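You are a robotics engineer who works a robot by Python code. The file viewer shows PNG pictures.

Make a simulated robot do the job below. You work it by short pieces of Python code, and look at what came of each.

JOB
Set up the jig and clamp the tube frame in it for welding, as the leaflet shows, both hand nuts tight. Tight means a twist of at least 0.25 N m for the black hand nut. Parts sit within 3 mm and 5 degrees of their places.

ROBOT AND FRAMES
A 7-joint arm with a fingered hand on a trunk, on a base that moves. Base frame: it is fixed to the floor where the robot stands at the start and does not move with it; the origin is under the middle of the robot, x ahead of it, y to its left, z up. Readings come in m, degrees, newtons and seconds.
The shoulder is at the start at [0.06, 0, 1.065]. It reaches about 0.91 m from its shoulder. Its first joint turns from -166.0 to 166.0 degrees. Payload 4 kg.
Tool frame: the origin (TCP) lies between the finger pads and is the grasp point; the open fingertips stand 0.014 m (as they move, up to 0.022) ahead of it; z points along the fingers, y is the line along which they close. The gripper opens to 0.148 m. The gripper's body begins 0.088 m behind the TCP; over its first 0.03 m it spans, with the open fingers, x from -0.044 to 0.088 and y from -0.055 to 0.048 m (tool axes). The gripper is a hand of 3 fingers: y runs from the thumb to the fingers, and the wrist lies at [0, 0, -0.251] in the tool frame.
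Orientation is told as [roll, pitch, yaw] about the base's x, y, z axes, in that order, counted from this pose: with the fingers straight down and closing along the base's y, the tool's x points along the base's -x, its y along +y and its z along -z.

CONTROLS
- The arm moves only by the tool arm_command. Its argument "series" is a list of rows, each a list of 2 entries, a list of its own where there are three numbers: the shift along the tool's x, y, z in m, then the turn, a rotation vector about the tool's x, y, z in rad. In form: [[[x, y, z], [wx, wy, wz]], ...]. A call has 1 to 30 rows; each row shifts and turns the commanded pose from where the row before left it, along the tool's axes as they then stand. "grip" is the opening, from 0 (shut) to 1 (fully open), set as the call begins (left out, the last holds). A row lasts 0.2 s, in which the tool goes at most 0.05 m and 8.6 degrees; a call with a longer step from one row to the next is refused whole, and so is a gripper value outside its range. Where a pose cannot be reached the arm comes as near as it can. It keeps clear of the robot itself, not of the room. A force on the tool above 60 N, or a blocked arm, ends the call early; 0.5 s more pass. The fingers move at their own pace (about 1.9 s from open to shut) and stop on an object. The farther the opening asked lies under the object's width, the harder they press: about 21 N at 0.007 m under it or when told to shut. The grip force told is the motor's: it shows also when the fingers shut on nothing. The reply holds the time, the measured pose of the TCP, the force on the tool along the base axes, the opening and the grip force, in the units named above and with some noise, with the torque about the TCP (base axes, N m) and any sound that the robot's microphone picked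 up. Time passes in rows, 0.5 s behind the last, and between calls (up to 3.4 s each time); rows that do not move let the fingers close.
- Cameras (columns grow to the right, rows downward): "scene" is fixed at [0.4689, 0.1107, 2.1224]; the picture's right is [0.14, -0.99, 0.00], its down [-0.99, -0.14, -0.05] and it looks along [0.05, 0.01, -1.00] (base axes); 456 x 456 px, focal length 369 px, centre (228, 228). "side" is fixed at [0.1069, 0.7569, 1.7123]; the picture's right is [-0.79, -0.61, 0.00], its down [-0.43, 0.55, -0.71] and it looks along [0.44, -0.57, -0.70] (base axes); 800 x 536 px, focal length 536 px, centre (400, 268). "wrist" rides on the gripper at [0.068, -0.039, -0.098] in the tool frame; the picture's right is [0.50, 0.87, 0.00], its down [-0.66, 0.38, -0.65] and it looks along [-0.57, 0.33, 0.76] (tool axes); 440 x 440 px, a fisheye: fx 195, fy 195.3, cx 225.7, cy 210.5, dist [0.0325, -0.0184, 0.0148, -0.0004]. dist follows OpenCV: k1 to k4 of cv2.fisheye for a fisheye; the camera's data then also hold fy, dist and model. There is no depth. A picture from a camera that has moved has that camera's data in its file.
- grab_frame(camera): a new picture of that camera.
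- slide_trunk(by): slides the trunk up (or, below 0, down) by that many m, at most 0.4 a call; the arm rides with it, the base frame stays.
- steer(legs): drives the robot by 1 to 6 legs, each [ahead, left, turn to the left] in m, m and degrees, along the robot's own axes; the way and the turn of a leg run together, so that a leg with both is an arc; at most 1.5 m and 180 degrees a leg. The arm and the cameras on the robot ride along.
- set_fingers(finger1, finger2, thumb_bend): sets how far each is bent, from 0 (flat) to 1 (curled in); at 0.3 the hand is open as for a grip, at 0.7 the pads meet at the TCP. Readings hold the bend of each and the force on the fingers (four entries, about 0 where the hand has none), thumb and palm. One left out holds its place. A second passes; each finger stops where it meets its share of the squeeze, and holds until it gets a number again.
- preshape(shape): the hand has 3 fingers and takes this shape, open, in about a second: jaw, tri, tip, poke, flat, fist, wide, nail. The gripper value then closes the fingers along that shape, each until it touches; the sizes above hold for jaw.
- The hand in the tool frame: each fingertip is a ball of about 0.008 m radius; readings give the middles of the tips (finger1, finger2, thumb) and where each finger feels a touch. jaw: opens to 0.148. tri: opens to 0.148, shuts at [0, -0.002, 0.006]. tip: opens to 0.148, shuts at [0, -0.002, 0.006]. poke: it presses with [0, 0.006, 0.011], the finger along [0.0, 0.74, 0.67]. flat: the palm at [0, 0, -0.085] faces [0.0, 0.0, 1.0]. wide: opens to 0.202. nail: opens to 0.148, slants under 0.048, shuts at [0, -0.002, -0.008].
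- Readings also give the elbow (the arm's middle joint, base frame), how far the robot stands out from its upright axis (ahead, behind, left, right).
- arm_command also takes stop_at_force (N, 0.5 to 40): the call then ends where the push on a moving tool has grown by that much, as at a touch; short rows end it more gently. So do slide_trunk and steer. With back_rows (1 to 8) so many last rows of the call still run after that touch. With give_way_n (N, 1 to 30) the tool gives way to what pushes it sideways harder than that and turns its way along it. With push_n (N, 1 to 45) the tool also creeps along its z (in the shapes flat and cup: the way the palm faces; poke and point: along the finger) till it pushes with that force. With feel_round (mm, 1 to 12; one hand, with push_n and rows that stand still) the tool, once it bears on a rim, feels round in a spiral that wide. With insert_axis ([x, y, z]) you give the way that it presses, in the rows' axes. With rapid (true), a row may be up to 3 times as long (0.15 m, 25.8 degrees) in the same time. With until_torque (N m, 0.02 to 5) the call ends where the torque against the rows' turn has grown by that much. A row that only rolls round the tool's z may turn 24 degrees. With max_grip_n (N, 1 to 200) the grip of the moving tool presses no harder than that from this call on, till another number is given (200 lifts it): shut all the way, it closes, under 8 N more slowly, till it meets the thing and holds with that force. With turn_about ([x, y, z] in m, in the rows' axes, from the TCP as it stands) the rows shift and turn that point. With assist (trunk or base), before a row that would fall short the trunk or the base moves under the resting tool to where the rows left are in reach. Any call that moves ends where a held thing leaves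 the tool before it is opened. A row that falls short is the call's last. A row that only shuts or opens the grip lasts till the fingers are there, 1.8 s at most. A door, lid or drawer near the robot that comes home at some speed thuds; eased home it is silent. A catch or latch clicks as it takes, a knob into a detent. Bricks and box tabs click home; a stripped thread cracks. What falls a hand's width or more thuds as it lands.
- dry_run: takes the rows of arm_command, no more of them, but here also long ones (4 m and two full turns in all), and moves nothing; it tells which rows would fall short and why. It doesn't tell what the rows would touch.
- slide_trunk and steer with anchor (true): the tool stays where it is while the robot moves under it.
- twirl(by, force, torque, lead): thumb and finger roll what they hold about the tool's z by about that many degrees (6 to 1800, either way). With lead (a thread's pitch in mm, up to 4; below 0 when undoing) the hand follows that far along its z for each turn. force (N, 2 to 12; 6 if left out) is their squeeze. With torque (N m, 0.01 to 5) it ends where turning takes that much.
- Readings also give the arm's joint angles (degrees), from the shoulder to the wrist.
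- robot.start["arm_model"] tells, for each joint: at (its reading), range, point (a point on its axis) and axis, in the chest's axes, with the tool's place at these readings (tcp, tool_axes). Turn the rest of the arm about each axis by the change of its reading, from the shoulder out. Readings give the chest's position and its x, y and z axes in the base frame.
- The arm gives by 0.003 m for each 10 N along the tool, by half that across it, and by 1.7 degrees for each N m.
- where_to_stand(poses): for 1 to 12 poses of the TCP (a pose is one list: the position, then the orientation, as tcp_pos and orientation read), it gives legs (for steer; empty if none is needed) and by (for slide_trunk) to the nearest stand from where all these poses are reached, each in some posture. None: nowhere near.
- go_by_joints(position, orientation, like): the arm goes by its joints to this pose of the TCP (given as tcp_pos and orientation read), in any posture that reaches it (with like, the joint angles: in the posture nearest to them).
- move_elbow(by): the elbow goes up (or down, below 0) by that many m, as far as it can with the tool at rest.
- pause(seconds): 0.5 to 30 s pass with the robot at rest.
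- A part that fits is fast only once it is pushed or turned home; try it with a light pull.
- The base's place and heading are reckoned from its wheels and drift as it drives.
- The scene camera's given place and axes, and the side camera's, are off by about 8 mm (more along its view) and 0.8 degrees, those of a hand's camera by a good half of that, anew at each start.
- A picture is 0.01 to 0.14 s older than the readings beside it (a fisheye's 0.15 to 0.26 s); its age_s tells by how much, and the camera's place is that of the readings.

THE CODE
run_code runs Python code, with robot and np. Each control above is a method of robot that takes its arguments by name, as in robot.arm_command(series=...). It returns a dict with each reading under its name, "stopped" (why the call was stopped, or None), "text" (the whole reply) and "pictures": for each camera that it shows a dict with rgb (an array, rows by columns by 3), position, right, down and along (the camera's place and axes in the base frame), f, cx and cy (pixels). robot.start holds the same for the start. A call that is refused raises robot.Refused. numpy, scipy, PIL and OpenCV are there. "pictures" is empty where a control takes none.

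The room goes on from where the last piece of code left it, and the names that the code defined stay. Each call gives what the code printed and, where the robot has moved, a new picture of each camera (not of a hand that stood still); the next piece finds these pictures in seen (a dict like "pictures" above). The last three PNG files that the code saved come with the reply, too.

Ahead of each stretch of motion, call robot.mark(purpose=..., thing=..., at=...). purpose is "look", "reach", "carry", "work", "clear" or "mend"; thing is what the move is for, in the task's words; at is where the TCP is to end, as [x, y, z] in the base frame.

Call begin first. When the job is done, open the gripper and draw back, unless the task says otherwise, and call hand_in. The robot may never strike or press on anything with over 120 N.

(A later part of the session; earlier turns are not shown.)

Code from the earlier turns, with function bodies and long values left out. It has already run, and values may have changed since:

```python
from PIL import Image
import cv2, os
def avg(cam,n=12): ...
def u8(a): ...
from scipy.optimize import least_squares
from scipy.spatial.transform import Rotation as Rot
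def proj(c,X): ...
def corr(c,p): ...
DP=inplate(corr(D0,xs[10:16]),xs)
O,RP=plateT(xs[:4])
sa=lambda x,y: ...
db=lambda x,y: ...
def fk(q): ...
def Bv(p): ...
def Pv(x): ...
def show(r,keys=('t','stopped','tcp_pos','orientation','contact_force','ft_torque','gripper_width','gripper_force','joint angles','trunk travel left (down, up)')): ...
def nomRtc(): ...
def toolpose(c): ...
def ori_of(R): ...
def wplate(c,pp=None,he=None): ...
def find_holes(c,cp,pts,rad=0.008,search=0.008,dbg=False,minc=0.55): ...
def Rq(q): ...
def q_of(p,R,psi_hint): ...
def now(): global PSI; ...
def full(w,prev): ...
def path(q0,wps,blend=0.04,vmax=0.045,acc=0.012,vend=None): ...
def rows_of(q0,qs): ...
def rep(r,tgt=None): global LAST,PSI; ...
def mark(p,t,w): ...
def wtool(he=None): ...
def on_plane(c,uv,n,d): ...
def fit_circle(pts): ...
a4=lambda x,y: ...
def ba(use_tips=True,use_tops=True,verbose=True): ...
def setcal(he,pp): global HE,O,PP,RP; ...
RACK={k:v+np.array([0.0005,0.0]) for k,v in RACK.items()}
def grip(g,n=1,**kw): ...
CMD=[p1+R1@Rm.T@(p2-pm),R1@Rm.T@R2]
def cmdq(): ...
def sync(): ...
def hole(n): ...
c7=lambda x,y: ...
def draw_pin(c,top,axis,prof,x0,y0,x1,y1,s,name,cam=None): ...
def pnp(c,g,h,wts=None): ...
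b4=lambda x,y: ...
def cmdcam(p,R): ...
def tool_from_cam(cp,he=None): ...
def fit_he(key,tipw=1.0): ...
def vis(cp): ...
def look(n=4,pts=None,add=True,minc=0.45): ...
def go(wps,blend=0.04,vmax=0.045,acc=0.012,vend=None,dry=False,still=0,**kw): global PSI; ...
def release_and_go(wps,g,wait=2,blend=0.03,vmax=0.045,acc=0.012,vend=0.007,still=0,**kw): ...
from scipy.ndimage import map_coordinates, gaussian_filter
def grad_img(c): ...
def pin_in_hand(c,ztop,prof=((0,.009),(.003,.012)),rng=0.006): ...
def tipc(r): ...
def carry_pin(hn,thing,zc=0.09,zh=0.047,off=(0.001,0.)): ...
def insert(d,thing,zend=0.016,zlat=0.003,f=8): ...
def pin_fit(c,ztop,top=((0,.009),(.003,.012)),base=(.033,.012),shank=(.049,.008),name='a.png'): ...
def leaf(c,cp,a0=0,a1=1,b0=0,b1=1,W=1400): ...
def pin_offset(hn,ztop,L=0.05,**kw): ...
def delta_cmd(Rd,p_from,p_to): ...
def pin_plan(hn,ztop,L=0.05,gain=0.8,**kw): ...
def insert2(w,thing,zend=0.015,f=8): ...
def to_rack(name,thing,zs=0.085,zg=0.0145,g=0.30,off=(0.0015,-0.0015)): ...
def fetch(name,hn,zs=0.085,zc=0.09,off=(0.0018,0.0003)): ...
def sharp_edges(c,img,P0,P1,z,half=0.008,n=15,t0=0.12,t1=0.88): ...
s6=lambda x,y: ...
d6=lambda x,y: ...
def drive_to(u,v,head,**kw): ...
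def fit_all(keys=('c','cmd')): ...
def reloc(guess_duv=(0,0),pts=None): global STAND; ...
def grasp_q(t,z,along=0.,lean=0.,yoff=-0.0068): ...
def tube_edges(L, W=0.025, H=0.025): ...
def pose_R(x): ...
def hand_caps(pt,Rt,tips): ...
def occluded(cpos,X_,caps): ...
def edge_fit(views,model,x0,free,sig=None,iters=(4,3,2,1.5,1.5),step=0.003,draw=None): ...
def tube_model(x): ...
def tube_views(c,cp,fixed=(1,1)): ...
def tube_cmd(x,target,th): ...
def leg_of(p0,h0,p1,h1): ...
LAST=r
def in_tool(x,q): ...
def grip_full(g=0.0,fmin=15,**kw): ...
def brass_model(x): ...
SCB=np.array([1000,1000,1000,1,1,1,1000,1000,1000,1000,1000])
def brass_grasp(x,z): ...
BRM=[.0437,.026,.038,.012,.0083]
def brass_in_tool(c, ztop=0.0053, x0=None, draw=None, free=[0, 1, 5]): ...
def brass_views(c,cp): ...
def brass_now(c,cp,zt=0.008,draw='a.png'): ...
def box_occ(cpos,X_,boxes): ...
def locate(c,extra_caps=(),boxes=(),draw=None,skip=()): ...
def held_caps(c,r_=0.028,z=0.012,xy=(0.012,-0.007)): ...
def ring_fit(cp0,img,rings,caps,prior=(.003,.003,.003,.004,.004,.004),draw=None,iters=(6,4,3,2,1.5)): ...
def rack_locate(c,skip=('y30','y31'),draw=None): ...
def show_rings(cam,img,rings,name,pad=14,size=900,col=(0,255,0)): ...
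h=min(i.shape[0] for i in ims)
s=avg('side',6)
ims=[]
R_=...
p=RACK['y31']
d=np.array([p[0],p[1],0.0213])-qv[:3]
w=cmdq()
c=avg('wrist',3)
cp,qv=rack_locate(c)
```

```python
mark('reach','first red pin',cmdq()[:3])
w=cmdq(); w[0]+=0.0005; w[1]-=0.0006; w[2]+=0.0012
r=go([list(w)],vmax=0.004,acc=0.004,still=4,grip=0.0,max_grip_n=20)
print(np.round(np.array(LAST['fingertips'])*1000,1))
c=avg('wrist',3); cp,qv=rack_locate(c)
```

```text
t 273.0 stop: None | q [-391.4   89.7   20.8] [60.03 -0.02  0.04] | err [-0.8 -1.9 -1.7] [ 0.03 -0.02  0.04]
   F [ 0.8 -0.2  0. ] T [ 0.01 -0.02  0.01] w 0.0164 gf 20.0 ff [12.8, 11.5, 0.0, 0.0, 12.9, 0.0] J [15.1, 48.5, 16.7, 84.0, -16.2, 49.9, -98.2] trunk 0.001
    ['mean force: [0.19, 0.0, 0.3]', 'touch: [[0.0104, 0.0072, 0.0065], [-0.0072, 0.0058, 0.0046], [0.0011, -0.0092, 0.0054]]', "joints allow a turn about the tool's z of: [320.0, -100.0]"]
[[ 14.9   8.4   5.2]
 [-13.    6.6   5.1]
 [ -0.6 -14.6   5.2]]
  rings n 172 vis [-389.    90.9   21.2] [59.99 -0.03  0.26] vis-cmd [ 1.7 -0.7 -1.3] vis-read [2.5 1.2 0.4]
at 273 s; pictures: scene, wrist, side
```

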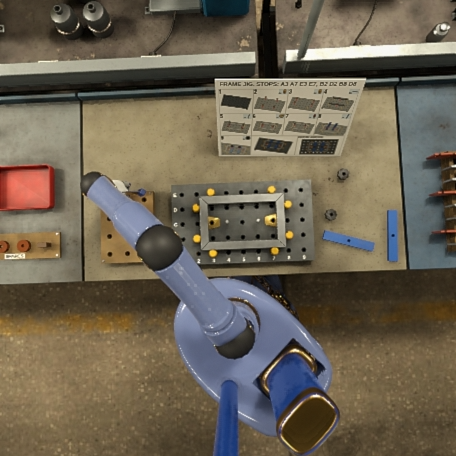

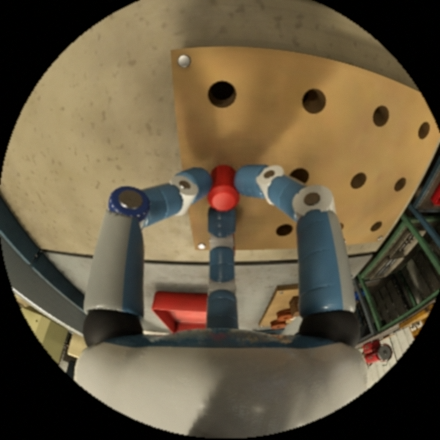

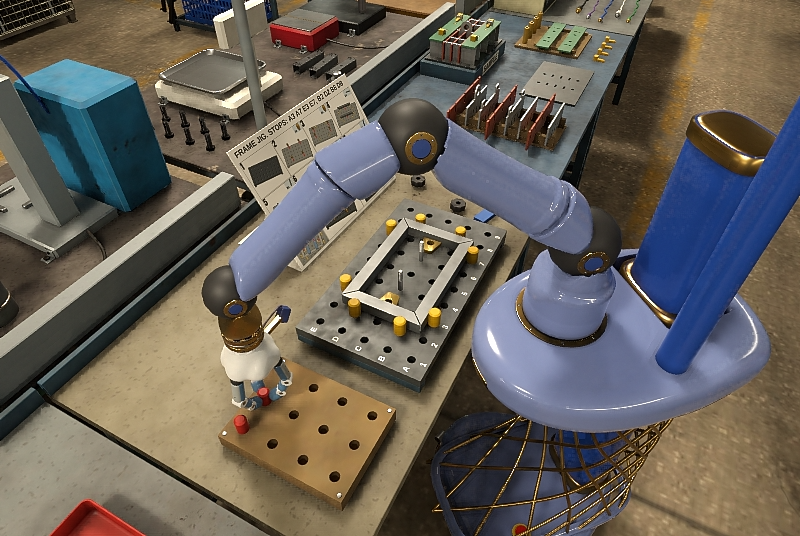

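```python
w=[-0.102,0.0012,0.083,60,0,0]
mark('carry','first red pin',[-0.1,0,0.041])
r=go([[None,None,0.108],[w[0],w[1],0.108,60,0,0],w],blend=[0.03,0.02],acc=0.009,vend=0.006,still=2)
c=avg('wrist',6); cp,qv=locate(c,held_caps(c,0.02,0.02,(0,0)),skip=('C3','C7'),draw='b.png')
s=avg('side',6); pt,Rt=tool_from_cam(cp)
R_=[(pt[0],pt[1],pt[2]+0.0008-d,r_) for d,r_ in[(0,.0075),(.003,.0105),(.03,.0105),(.055,.008)]]
i1=show_rings(cp,c['rgb'],R_,None,pad=30); i2=show_rings(DP,s['rgb'],R_,None,pad=20); h=min(i1.shape[0],i2.shape[0]); Image.fromarray(np.hstack([i1[:h],i2[:h]])).save('a.png')
```

```text
t 276.5 stop: None | q [-102.    -0.6   82.2] [60.14 -0.06  0.11] | err [ 0.  -1.8 -0.8] [ 0.14 -0.06  0.11]
   F [ 0.3  0.6 -0.7] T [0.04 0.01 0.03] w 0.0161 gf 20.0 ff [19.9, 16.0, 0.1, 0.0, 17.3, 0.0] J [48.5, 12.9, 16.1, 132.5, -6.0, 35.3, -132.9] trunk 0.001
    ['mean force: [-0.38, -0.32, -1.36]', 'touch: [[0.0102, 0.0063, 0.0053], [-0.0073, 0.0047, 0.0047], [0.0, -0.0087, 0.0053]]', "joints allow a turn about the tool's z of: [360.0, -90.0]"]
  locate n 256 vis [-101.1   -1.    83. ] [60.03 -0.02  0.36] vis-cmd [ 0.9 -2.2  0. ] vis-read [ 0.9 -0.4  0.8]
at 277 s; pictures: scene, wrist, side, b.png, a.png
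```

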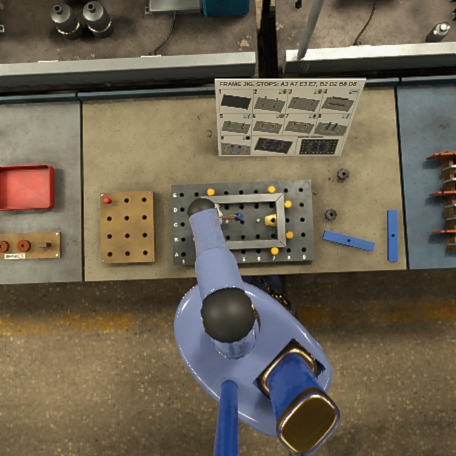

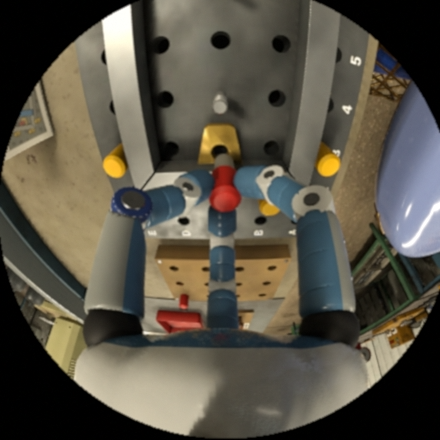

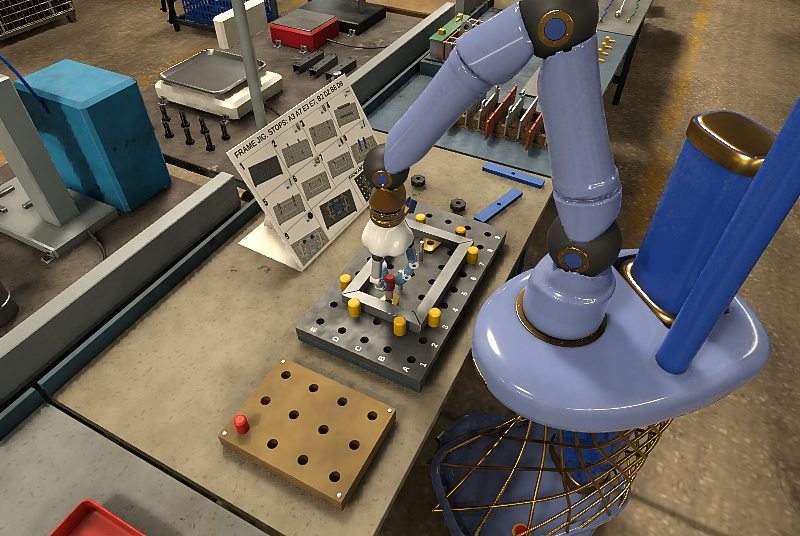

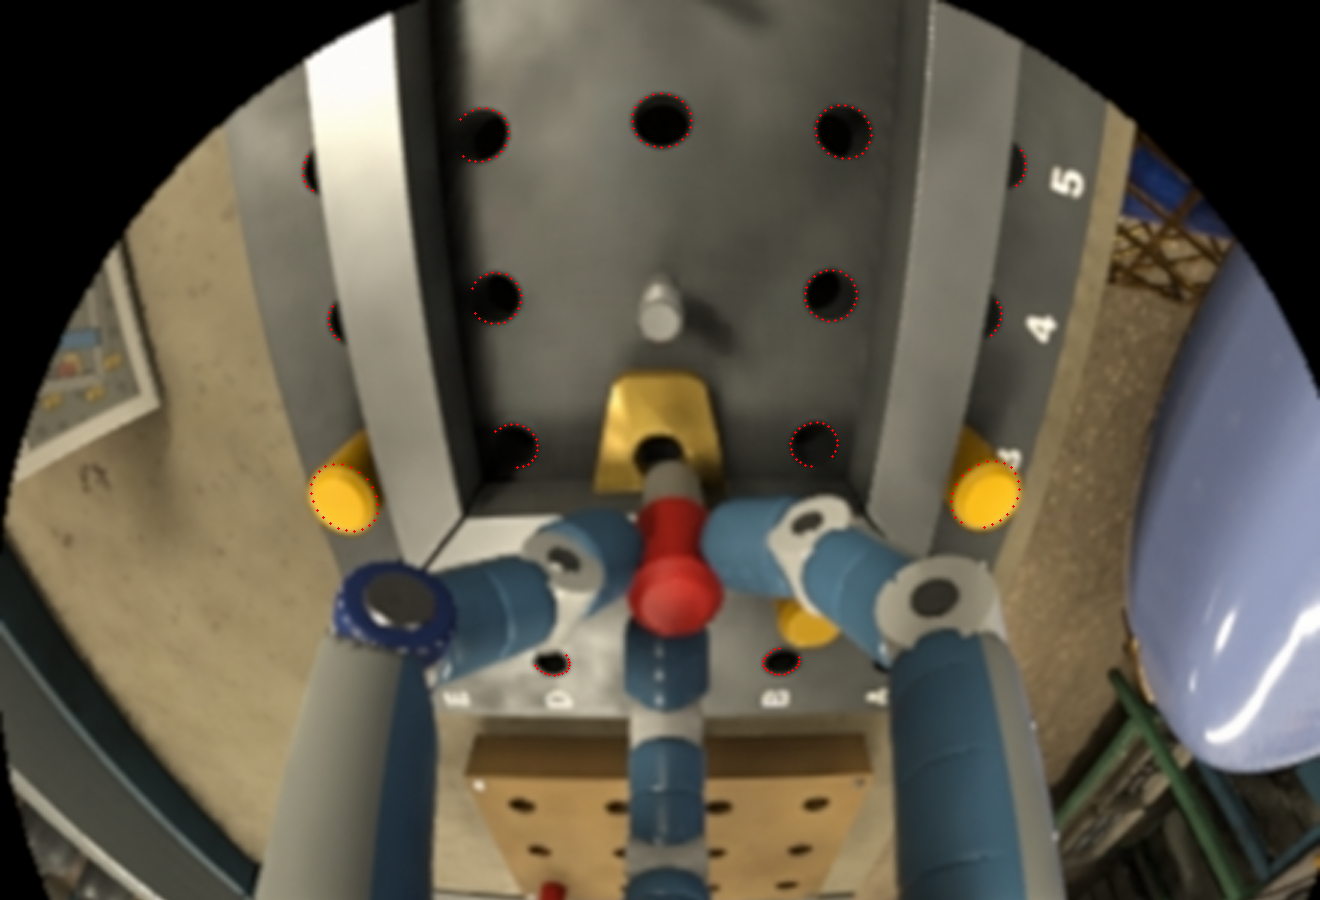

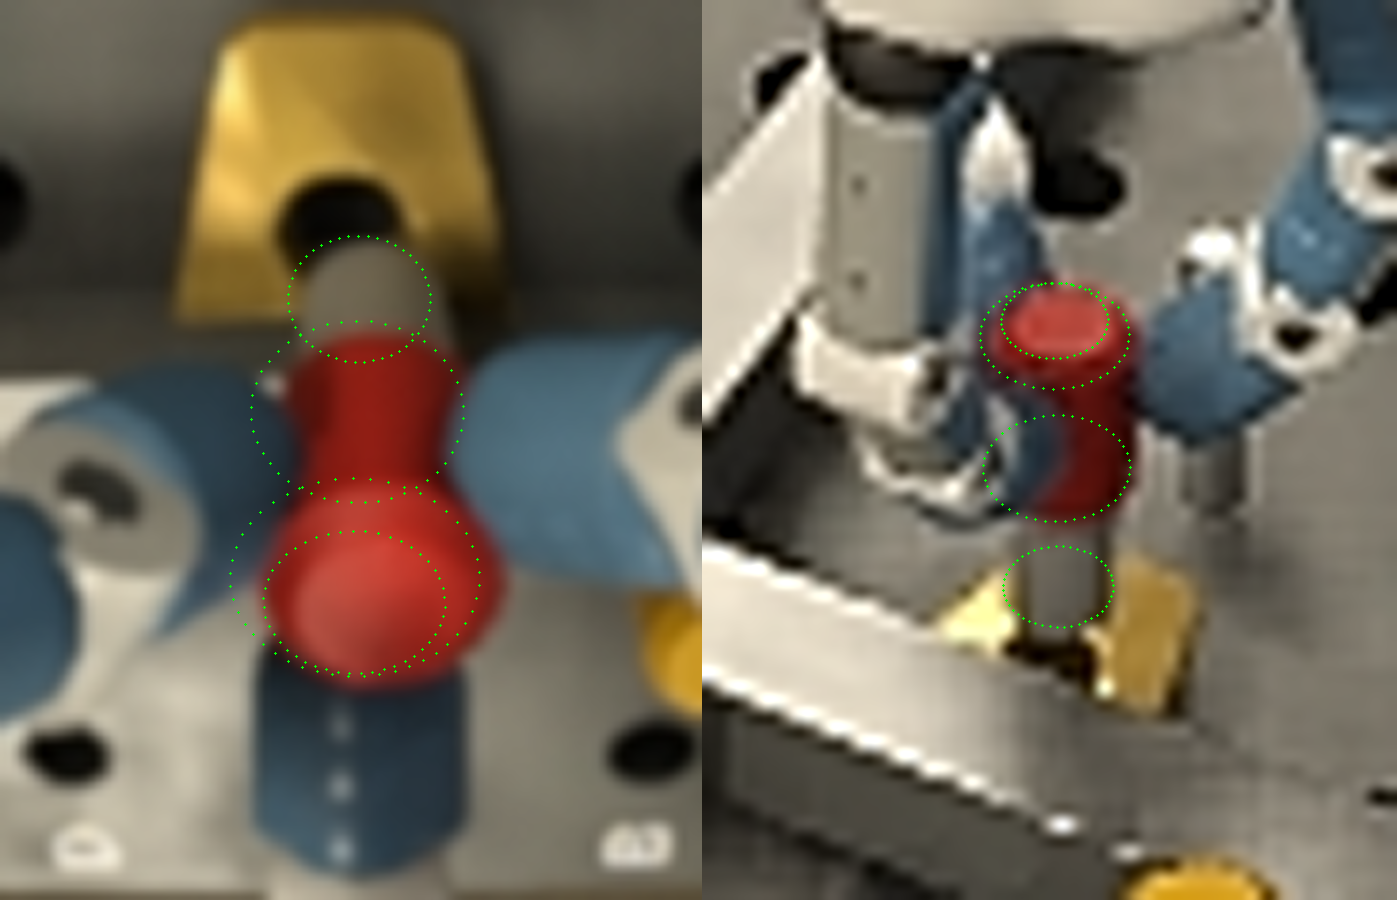

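```python
def rev_pts(x,prof,campos,gens):
    # x: top u,v,z, slope_u, slope_v (per depth); prof: (depth, radius, part) part: 'all','near' ; gens: pairs of profile indices for silhouettes
    a=np.array([x[3],x[4],-1.]); a/=np.linalg.norm(a); top=np.array(x[:3]); d=campos-top; e1=d-a*(d@a); e1/=np.linalg.norm(e1); e2=np.cross(a,e1); P_=[];D_=[]
    for dep,r_,arcs in prof:
        for lo,hi in arcs:
            t=np.radians(np.arange(lo,hi+.1,10)); P_.append(top+a*dep+r_*(np.outer(np.cos(t),e1)+np.outer(np.sin(t),e2))); D_.append(np.outer(-np.sin(t),e1)+np.outer(np.cos(t),e2))
    D=np.linalg.norm(d-a*(d@a))
    for d0,d1,r_ in gens:
        th=np.arccos(r_/D)
        for sg in(-1,1):
            k=np.arange(d0,d1,0.0015); P_.append(top+np.outer(k,a)+r_*(np.cos(th)*e1+sg*np.sin(th)*e2)); D_.append(np.tile(a,(len(k),1)))
    return np.vstack(P_),np.vstack(D_)
def gen_fit(views,pts,x0,free,sig=None,iters=(4,3,2,1.5,1.5),draw=None,pad=14):
    "pts(x,i,cam)->P,D"
    x=np.array(x0,float)
    for rg in iters:
        M=[]
        for i,(cam,img,caps,sp) in enumerate(views):
            P_,D_=pts(x,i,cam); p=proj(cam,P_); t=proj(cam,P_+D_*1e-4)-p; t/=np.linalg.norm(t,axis=1)[:,None]; n=np.c_[-t[:,1],t[:,0]]
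            ok=~occluded(cam['position'],P_,caps) if caps else np.ones(len(P_),bool)
            if cam.get('model'): ok&=(np.hypot(p[:,0]-225.7,p[:,1]-210.5)<219)&(p.min(1)>3)
            s=np.arange(-rg-1,rg+1.01,0.2); Q=p[:,None]+s[None,:,None]*n[:,None]-.5
            v=np.stack([map_coordinates(img[...,k]/255.,[Q[...,1],Q[...,0]],order=3,mode='nearest') for k in range(3)],-1)
            g=np.linalg.norm(np.gradient(v,axis=1),axis=2)*5; gi=g*(np.abs(s)<=rg); k=gi.argmax(1); gm=gi.max(1)
            wv=np.clip(g-0.6*gm[:,None],0,None)*(np.abs(s[None]-s[k][:,None])<1.3); off=(wv*s).sum(1)/(wv.sum(1)+1e-12)
            ok&=(gm>0.012)&(np.abs(s[k])<rg-0.05); M.append((cam,ok,p+off[:,None]*n,n,np.clip(gm/0.04,0,1)/sp))
        def f(y):
            xx=x.copy(); xx[free]=y
            r=[(((proj(cam,pts(xx,i,cam)[0])-m)*n).sum(1)*wt)[ok] for i,(cam,ok,m,n,wt) in enumerate(M)]
            if sig is not None: r.append((y-np.array(x0)[free])/np.array(sig))
            return np.concatenate(r)
        s_=least_squares(f,x[free],loss='cauchy',x_scale='jac'); x[free]=s_.x
    sd=np.sqrt(np.diag(np.linalg.pinv(s_.jac.T@s_.jac)))
    if draw:
        ims=[]
        for i,((cam,img,caps,sp),(_,ok,m,n,wt)) in enumerate(zip(views,M)):
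            p=proj(cam,pts(x,i,cam)[0]); lo=np.clip(p.min(0)-pad,0,None).astype(int); hi=np.minimum(p.max(0)+pad,img.shape[1::-1]).astype(int); s=900/max(hi-lo)
            im=cv2.resize(u8(img)[lo[1]:hi[1],lo[0]:hi[0]],None,fx=s,fy=s,interpolation=cv2.INTER_CUBIC)
            for a,o_ in zip((p-lo)*s,ok): cv2.circle(im,(int(a[0]),int(a[1])),1,(0,255,0) if o_ else (0,0,255),-1)
            ims.append(np.pad(im,((0,max(0,901-im.shape[0])),(0,4),(0,0)))[:901])
        Image.fromarray(np.hstack(ims)).save(draw)
    return x,sd,[int(m[1].sum()) for m in M]
def red_pts(x,i,cam):
    rh,L,rt=x[5:8]
    return rev_pts(x,[(0,rh-.003,[(-100,100)]),(.003,rh,[(-180,170)]),(.030,rh,[(-60,60)]),(L,rt,[(-50,50)])],np.array(cam['position']),[(.016,.029,rh),(.040,.052,.0079)])
def red_fit(c,cp,s,x0=None,free=[0,1,2,3,4],sig=[.003,.003,.001,.05,.05],dims=None,draw='a.png'):
    pt,Rt=tool_from_cam(cp); caps,_=hand_caps(pt,Rt,LAST['fingertips']); caps=[(a,b,0.0095) for a,b,_ in caps]
    tc=np.array(LAST['fingertips']).mean(0); p=pt+Rt@np.array([tc[0],tc[1],-0.0008])
    x0=np.r_[p,0,0,dims or REDD] if x0 is None else x0
    x,sd,n=gen_fit([(cp,c['rgb'],caps,0.4),(DP,s['rgb'],caps,1.0)],red_pts,x0,free,sig,iters=(3,2,1.5,1.5),draw=draw)
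    tip=x[:3]+np.array([x[3],x[4],-1])*x[6]
    print('  top',np.round(x[:3]*1000,1),'slope deg',np.round(np.degrees(x[3:5]),1),'dims',np.round(x[5:]*1000,1),'tip',np.round(tip*1000,1),'in tool',np.round(Rt.T@(x[:3]-pt)*1000,1),n,np.round(sd*1000,2)); return x,tip
REDD=[0.0105,0.057,0.007]
x,tip=red_fit(c,cp,s,free=list(range(8)),sig=[.003,.003,.001,.05,.05,.0005,.003,.001])
xb0=np.r_[-0.101,0.0012,0.010,0,0,90,BRM]; pt,Rt=tool_from_cam(cp); caps,_=hand_caps(pt,Rt,LAST['fingertips'])
xb,sd,n=edge_fit([(cp,c['rgb'],caps+[(x[:3],tip,0.0095)],0.4)],brass_model,xb0,[0,1,5],iters=(2.5,2,1.5),step=0.0015,draw='b.png'); print(np.round(xb*SCB,1)[:6])
```

```text
top [-101.    -3.5   84.8] slope deg [-1.5  1.1] dims [10.3 58.2  7.7] tip [-102.5   -2.4   26.6] in tool [ 1.3  2.1 -1.7] [85, 87] [0.24 0.1  0.29 5.53 3.77 0.07 1.42 0.56]
[-100.9    1.2   10.     0.     0.    90. ]
at 277 s; pictures: a.png, b.png
```

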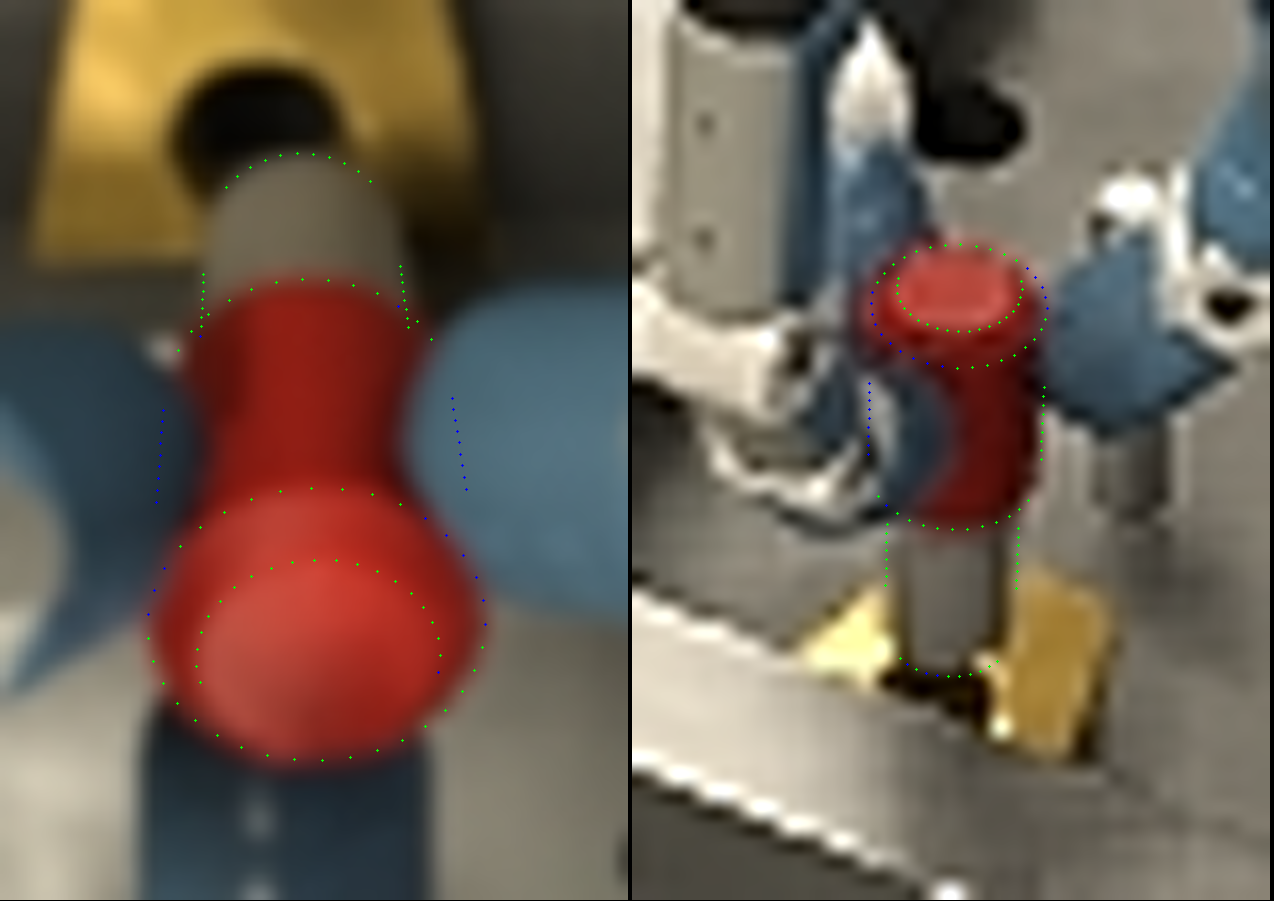

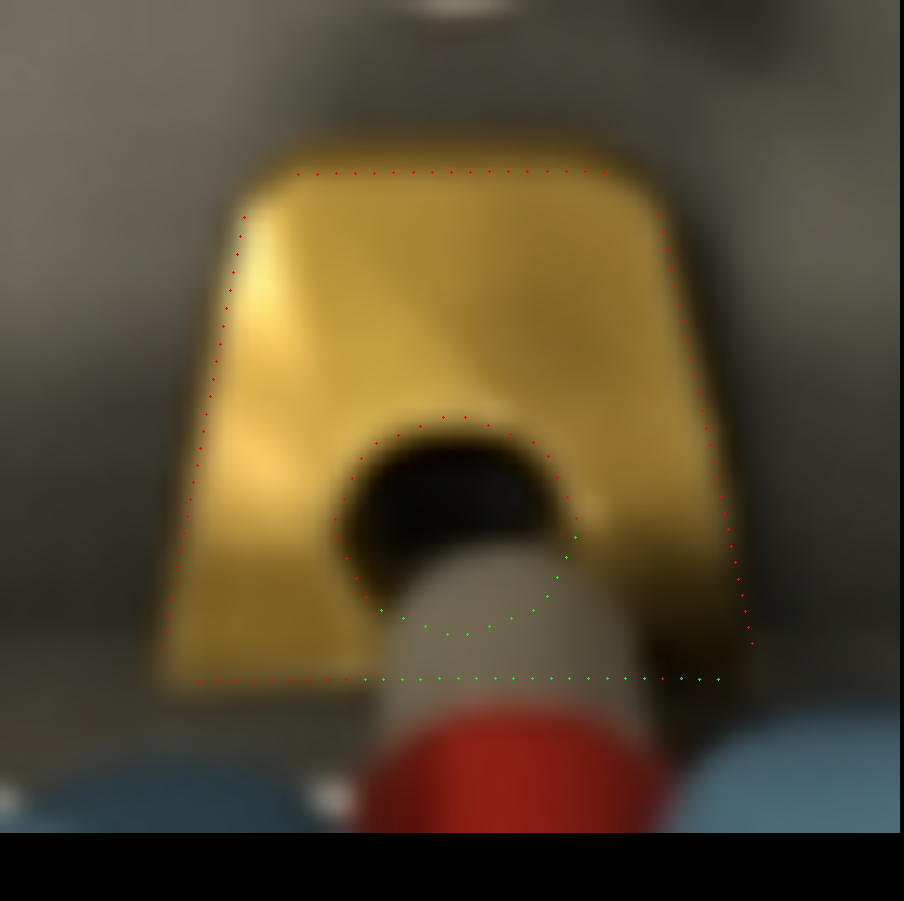

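```python
REDD=[0.0103,0.058,0.0075]
def red_cmd(x,tip,to,gain=0.7):
    a=np.array([x[3],x[4],-1]); a/=np.linalg.norm(a); rv=np.cross(a,[0,0,-1.])*gain
    w=delta_cmd(Rot.from_rotvec(rv).as_matrix(),tip,to); print('  move',np.round((w-cmdq())[:3]*1000,1),np.round(w[3:],1)); return w
w=red_cmd(x,tip,[-0.1008,0.001,0.0135])
mark('carry','first red pin',[-0.1,0,0.041])
r=go([list(w)],vmax=0.008,acc=0.004,vend=0.003,still=2)
c=avg('wrist',6); cp,qv=locate(c,held_caps(c,0.02,0.02,(0,0)),skip=('C3','C7')); s=avg('side',6)
x,tip=red_fit(c,cp,s)
```

```text
move [  0.7   4.1 -13.1] [60.  -0.7 -1.1]
t 277.9 stop: None | q [-101.4    4.8   70.6] [60.06 -0.61 -0.95] | err [-0.1 -0.6  0.7] [0.06 0.13 0.12]
   F [ 0.7 -0.  -0.9] T [ 0.01 -0.01 -0.02] w 0.0161 gf 20.5 ff [20.3, 15.8, 0.1, 0.0, 17.0, 0.1] J [47.0, 15.7, 15.1, 131.6, -8.6, 34.3, -130.4] trunk 0.001
    ['mean force: [-0.25, 0.37, -1.26]', 'touch: [[0.0118, 0.006, 0.0051], [-0.0071, 0.0057, 0.0047], [0.0016, -0.0099, 0.0053]]', "joints allow a turn about the tool's z of: [360.0, -90.0]"]
  locate n 276 vis [-100.7    3.9   70.1] [60.09 -0.52 -0.82] vis-cmd [ 0.6 -1.5  0.2] vis-read [ 0.6 -0.9 -0.5]
  top [-100.6    1.4   71.9] slope deg [1.7 0.4] dims [10.3 58.   7.5] tip [-98.8   1.8  13.9] in tool [ 1.4  2.1 -1.8] [86, 86] [0.21 0.09 0.3  3.36 2.9 ]
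at 278 s; pictures: scene, wrist, side, a.png
```

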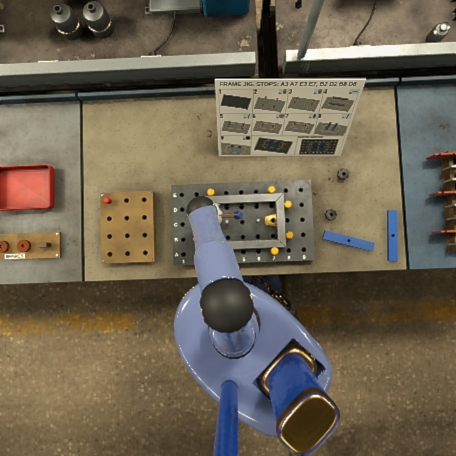

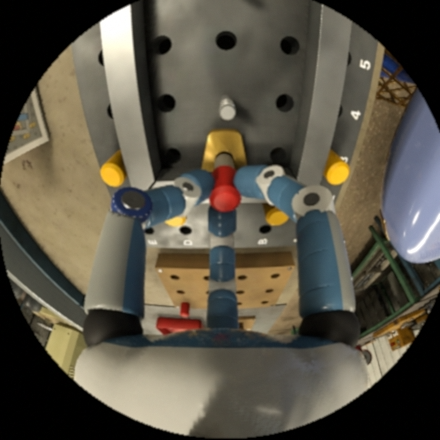

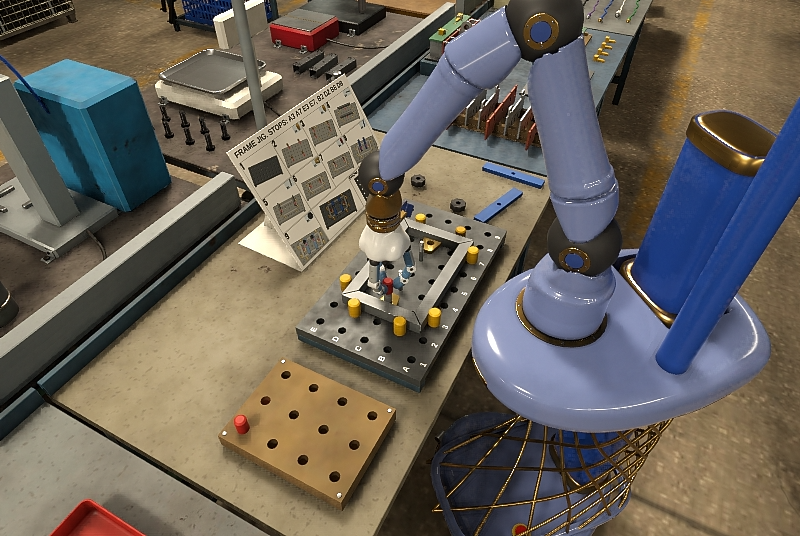

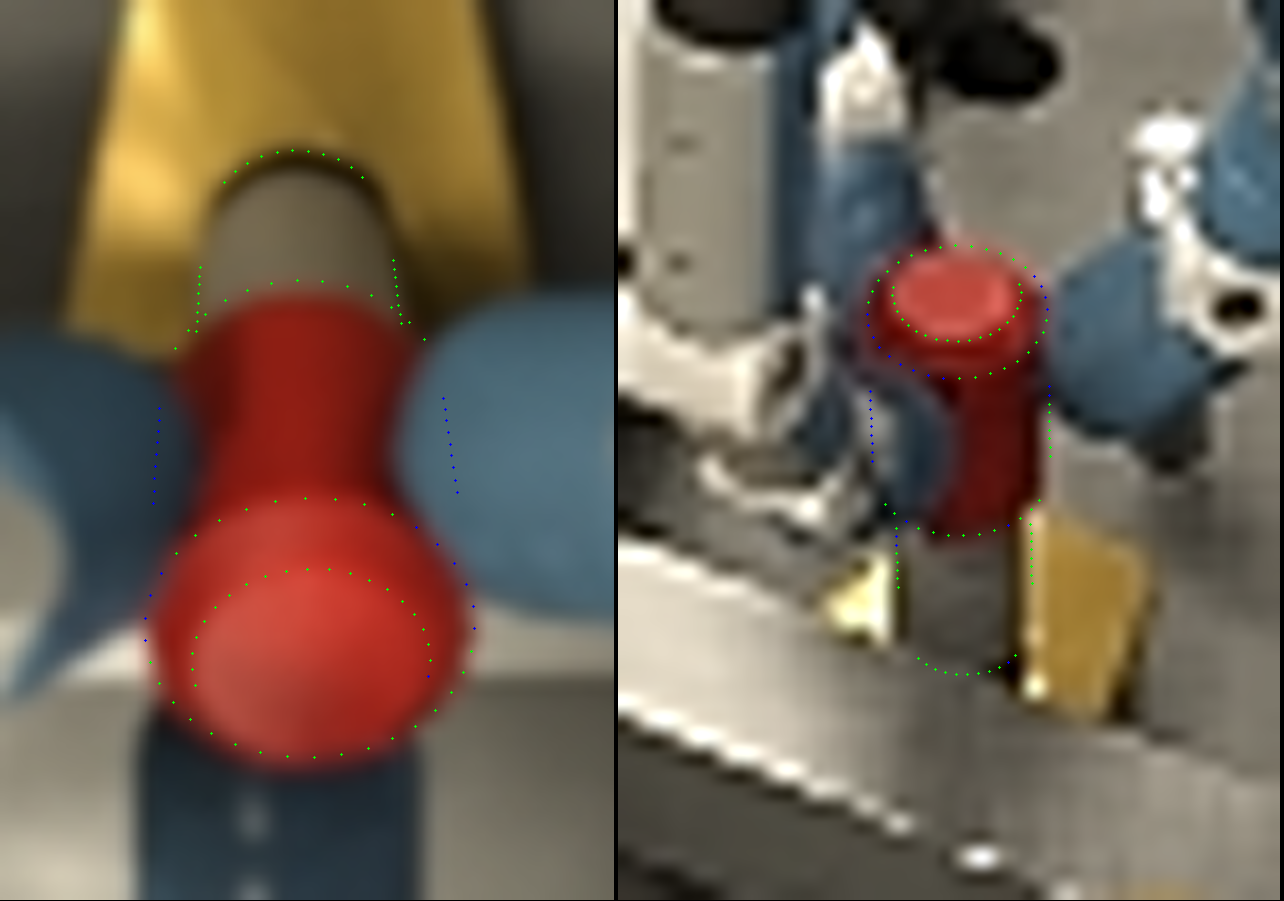

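```python
w=cmdq()
w1=w.copy(); w1[:3]+=[0.0002,-0.0006,-0.002]
w2=w1.copy(); w2[2]=w[2]-0.0085
w3=w2.copy(); w3[:3]+=[0.0009,-0.0012,-0.0025]
w4=w3.copy(); w4[2]=0.0403
mark('work','first red pin',w4[:3])
r=go([list(w1),list(w2),list(w3),list(w4)],blend=0.001,vmax=0.004,acc=0.003,stop_at_force=8)
c=avg('wrist',4); cp,qv=locate(c,held_caps(c,0.02,0.02,(0,0)),skip=('C3','C7'))
```

```text
t 280.0 stop: None | q [-100.6    2.3   39.5] [60.16 -0.53 -0.96] | err [-0.4 -1.2 -0.8] [0.16 0.22 0.12]
   F [ 0.3 -0.2  0. ] T [0.   0.01 0.03] w 0.0154 gf 20.3 ff [21.4, 18.4, 0.0, 0.1, 17.7, 0.0] J [45.6, 20.2, 13.6, 132.8, -11.2, 28.8, -127.9] trunk 0.001
    ['touch: [[0.0123, 0.0061, 0.0049], [-0.0069, 0.0048, 0.0059], [0.0012, -0.0091, 0.0057]]', "joints allow a turn about the tool's z of: [360.0, -90.0]"]
  locate n 236 vis [-100.3    2.3   40.2] [60.05 -0.68 -0.84] vis-cmd [-0.1 -1.2 -0.1] vis-read [0.3 0.  0.7]
at 280 s; pictures: scene, wrist, side
```

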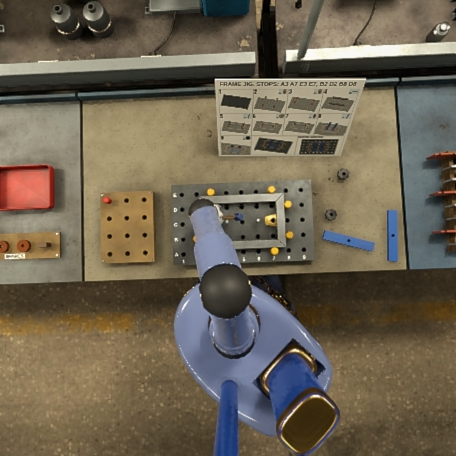

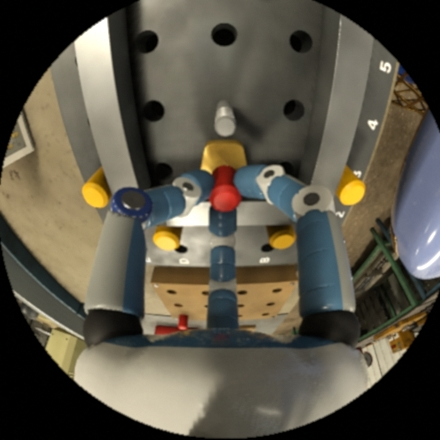

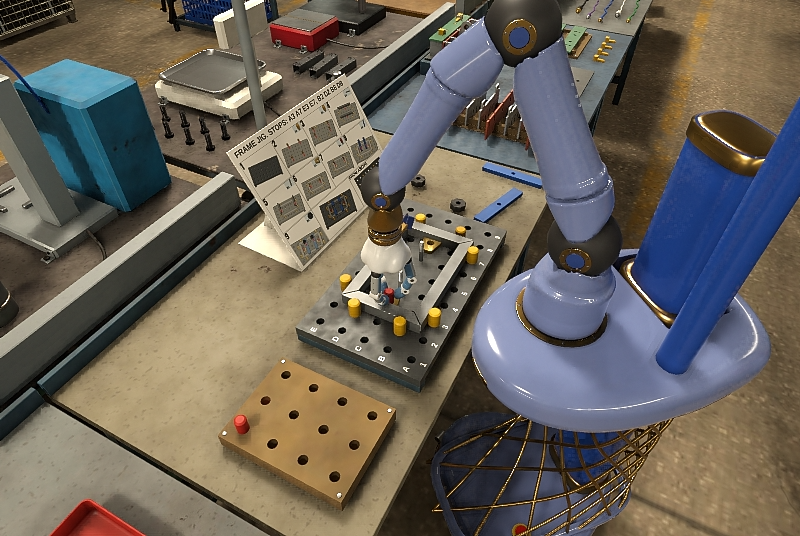

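```python
mark('work','first red pin',[-0.1,0,0.038])
r=go([[None,None,0.0365]],vmax=0.0015,acc=0.0015,stop_at_force=4)
c=avg('wrist',4); cp,qv=locate(c,held_caps(c,0.02,0.02,(0,0)),skip=('C3','C7'))
```

```text
t 281.1 stop: stopped in row 3: the force on the tool  | q [-100.1    2.4   39.2] [60.16 -0.54 -0.97] | err [ 0.1 -1.1  2.7] [0.16 0.21 0.11]
   F [1.4 0.2 0.3] T [-0.01 -0.01 -0.02] w 0.0161 gf 20.0 ff [21.4, 18.3, 0.0, 0.0, 18.0, 0.0] J [45.6, 20.2, 13.6, 132.8, -11.2, 28.8, -128.0] trunk 0.001
    ['touch: [[0.012, 0.0059, 0.0048], [-0.0064, 0.0048, 0.006], [0.0011, -0.0086, 0.0052]]', "joints allow a turn about the tool's z of: [360.0, -90.0]", '']
  locate n 235 vis [-99.9   2.3  39.8] [60.08 -0.68 -0.89] vis-cmd [ 0.3 -1.2  0.6] vis-read [ 0.3 -0.1  0.6]
at 281 s; pictures: scene, wrist, side
```

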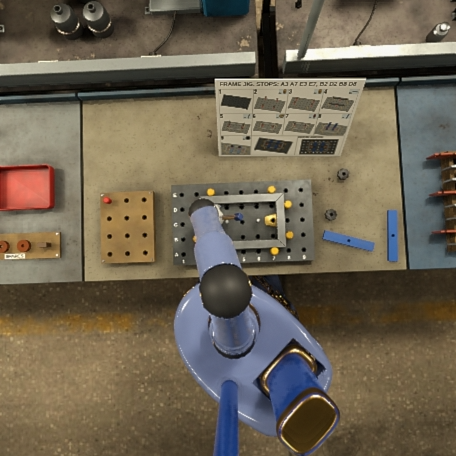

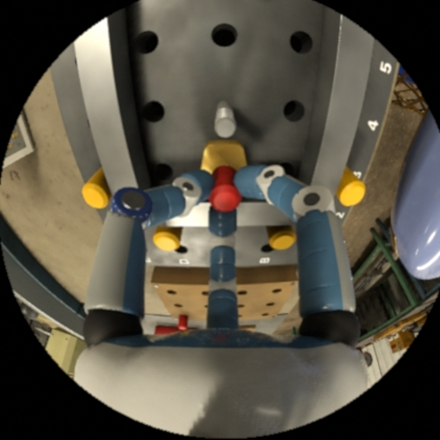

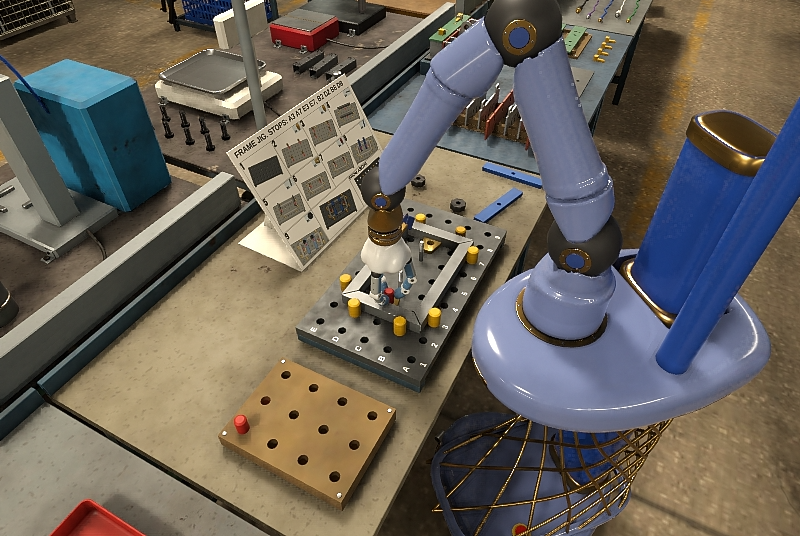

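```python
w=cmdq(); w[2]+=0.002
mark('clear','first red pin',w[:3])
q0=cmdq(); qs=np.array([q0+(w-q0)*t for t in(0.1,0.4,0.8,1,1)]); r=robot.arm_command(series=rows_of(q0,qs),grip=0.25); CMD[0],CMD[1]=Bv(w[:3]),RP@Rq(w); rep(r,w)
c=avg('wrist',6); cp,qv=locate(c,held_caps(c,0.02,0.02,(0,0)),skip=('C3','C7')); s=avg('side',4)
def seated(c,cp,p,name='a.png',ztop=0.040):
    pt,Rt=tool_from_cam(cp); caps,_=hand_caps(pt,Rt,LAST['fingertips']); caps=[(a,b,0.0095) for a,b,_ in caps]
    f=lambda x,i,cam: rev_pts(x,[(0,.0073,[(-100,100)]),(.003,.0103,[(-180,170)]),(.030,.0103,[(-60,60)])],np.array(cam['position']),[(.008,.029,.0103)])
    x,sd,n=gen_fit([(cp,c['rgb'],caps,0.4)],f,[*p,ztop,0,0],[0,1,2],[.0003,.0003,.005],iters=(3,2,1.5),draw=name); print('  pin top',np.round(x[:3]*1000,1),np.round(sd*1000,2)); return x
seated(c,cp,(-0.1,0))
```

```text
t 283.4 stop: None | q [-101.3    1.6   43.4] [60.24 -0.57 -0.84] | err [-1.1 -1.9  2.2] [0.24 0.18 0.23]
   F [-0.5  0.1  5.5] T [-0.01  0.12 -0.01] w 0.0388 gf 0.0 ff [0.1, 4.8, 0.0, 0.0, 0.1, 0.1] J [45.9, 19.7, 14.0, 132.7, -10.8, 29.3, -128.4] trunk 0.001
    ['touch: [-, [-0.026, 0.0119, 0.0163], -]', "joints allow a turn about the tool's z of: [360.0, -90.0]"]
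  locate n 232 vis [-100.8    2.5   43.1] [60.12 -0.63 -0.64] vis-cmd [-0.6 -1.1  1.9] vis-read [ 0.4  0.8 -0.3]
  pin top [-99.9  -0.2  39.4] [0.25 0.06 0.41]
at 283 s; pictures: scene, wrist, side, a.png
```

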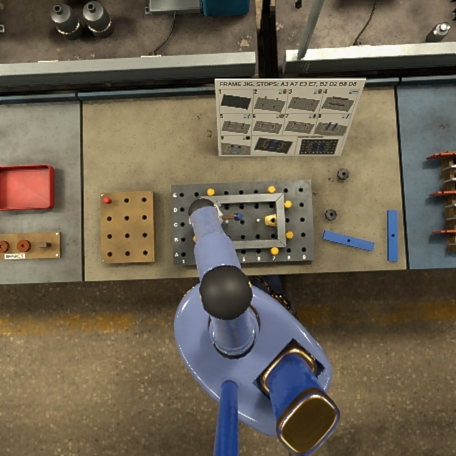

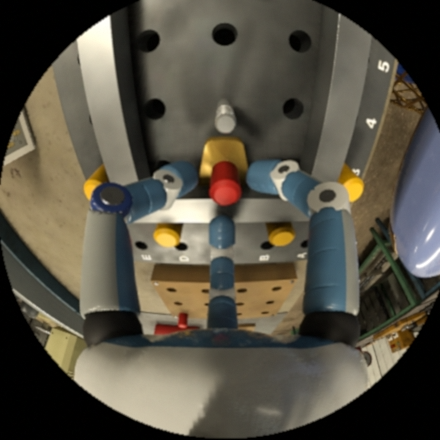

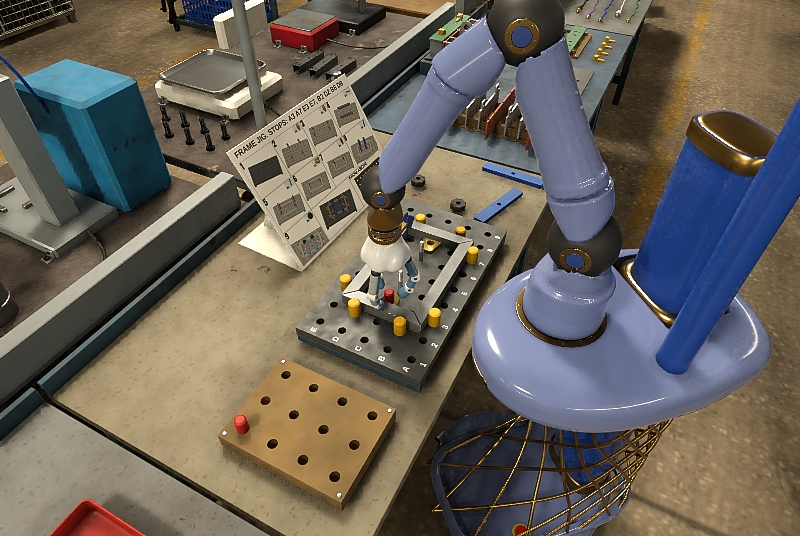

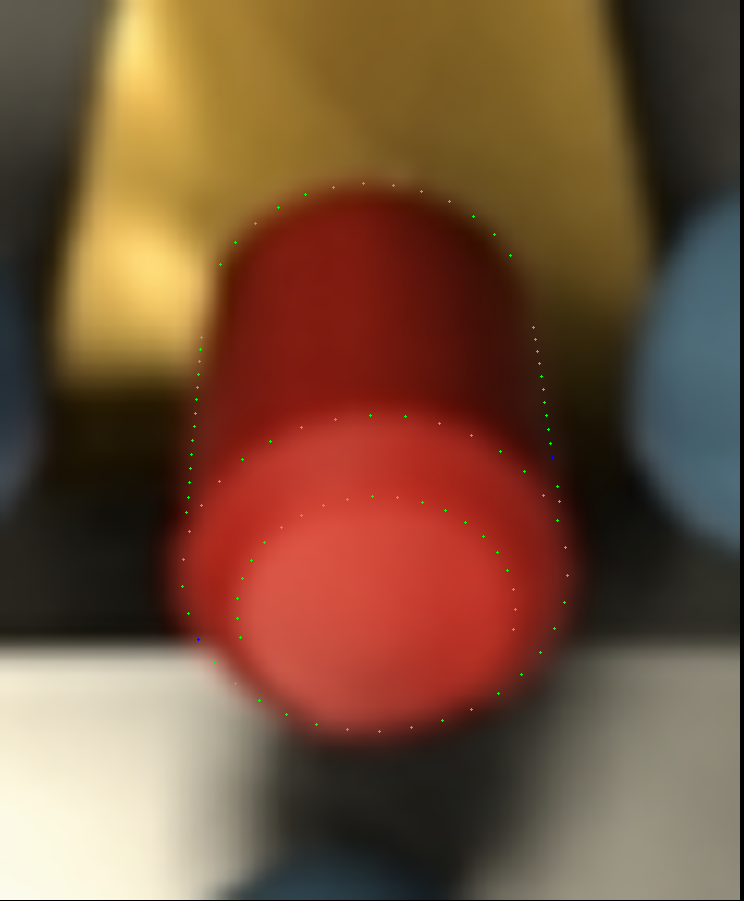

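```python
p=RACK['y30']; w=[p[0]-0.0018,p[1]+0.0012,0.0228,30,0,0]
wp=[[None,None,0.078],[w[0],w[1],0.078,30,0,0],w]
mark('reach','second red pin',w[:3])
r=go(wp,blend=[0.02,0.03],vend=0.005,still=2,grip=0.28)
c=avg('wrist',4); cp,qv=rack_locate(c,skip=('y30',)); print(np.round((np.array(p)-qv[:2])*1000,1))
```

```text
t 287.2 stop: None | q [-451.7   89.9   24.3] [30.12 -0.01  0.11] | err [-0.9 -1.6  1.5] [ 0.12 -0.01  0.11]
   F [ 0.  -0.9  0.2] T [0.01 0.04 0.01] w 0.0412 gf 0.0 ff [0.0, 0.0, 0.1, 0.0, 0.1, 0.1] J [5.8, 54.2, 10.8, 70.4, -10.5, 56.3, -68.5] trunk 0.001
    ['mean force: [-0.23, -0.33, -0.4]', "joints allow a turn about the tool's z of: [270.0, -120.0]"]
  rings n 133 vis [-450.3   90.7   24. ] [30.01 -0.09  0.11] vis-cmd [ 0.5 -0.8  1.2] vis-read [ 1.4  0.8 -0.3]
[ 1.3 -0.4]
at 287 s; pictures: scene, wrist, side
```

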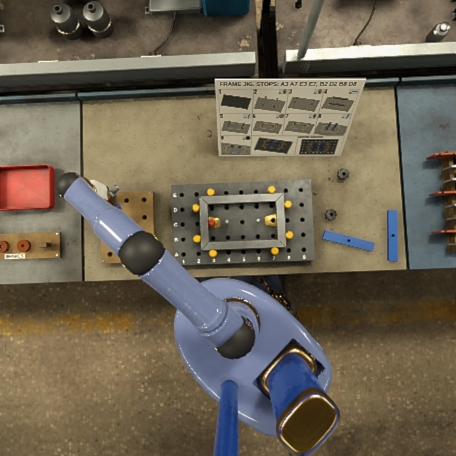

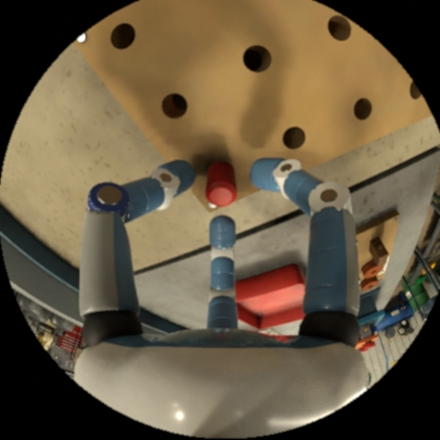

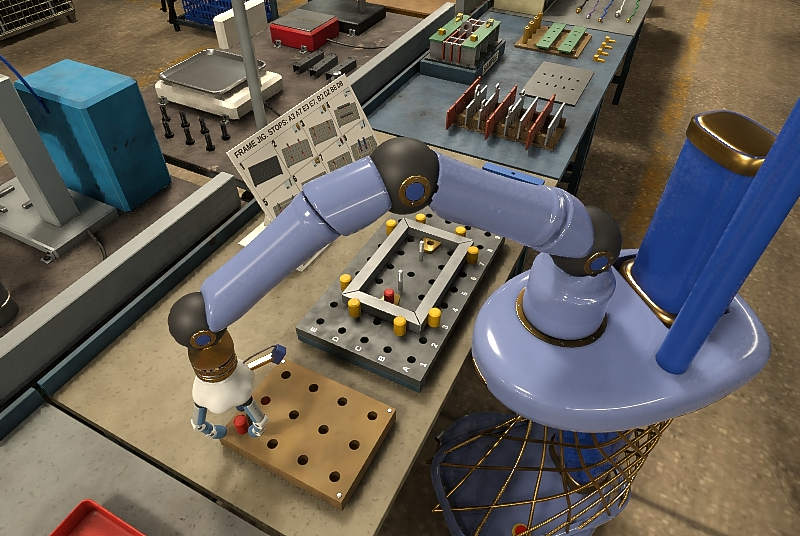

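```python
w=cmdq(); w[:3]+=[0.0012,-0.0004,-0.0025]
mark('reach','second red pin',w[:3])
r=go([list(w)],vmax=0.004,acc=0.004,still=4,grip=0.0,max_grip_n=20)
print(np.round(np.array(LAST['fingertips'])*1000,1))
c=avg('wrist',3); cp,qv=rack_locate(c,skip=('y30',))
wp=[[None,None,0.13],[0.1003,0.0015,0.13,0,0,0],[None,None,0.0745]]
go(wp,blend=[0.045,0.025],acc=0.009,vend=0.005,still=2,dry=True)
```

```text
t 288.7 stop: None | q [-450.8   89.2   19.8] [30.17 -0.03 -0.02] | err [-1.2 -1.9 -0.5] [ 0.17 -0.03 -0.02]
   F [ 0.8 -0.8  0.4] T [-0.01 -0.02 -0.02] w 0.0156 gf 17.8 ff [13.7, 12.2, 0.0, 0.0, 14.5, 0.0] J [5.8, 54.3, 10.8, 70.9, -10.5, 55.7, -68.5] trunk 0.001
    ['mean force: [0.17, -0.1, 0.01]', 'touch: [[0.0103, 0.005, 0.0057], [-0.0075, 0.0052, 0.005], [0.0003, -0.0108, 0.0061]]', "joints allow a turn about the tool's z of: [280.0, -120.0]"]
[[ 13.1   9.2   6.6]
 [-13.3   8.1   4.8]
 [  0.4 -15.7   6. ]]
  rings n 133 vis [-449.6   89.8   20.7] [30.01 -0.09  0.01] vis-cmd [ 0.  -1.3  0.4] vis-read [1.2 0.6 0.8]
24 every row is in reach
fingertips at the last pose, as now bent (base frame): [[0.583, 0.011, 0.967], [0.608, 0.015, 0.968], [0.6, -0.011, 0.967]]
at 289 s; pictures: scene, wrist, side
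```

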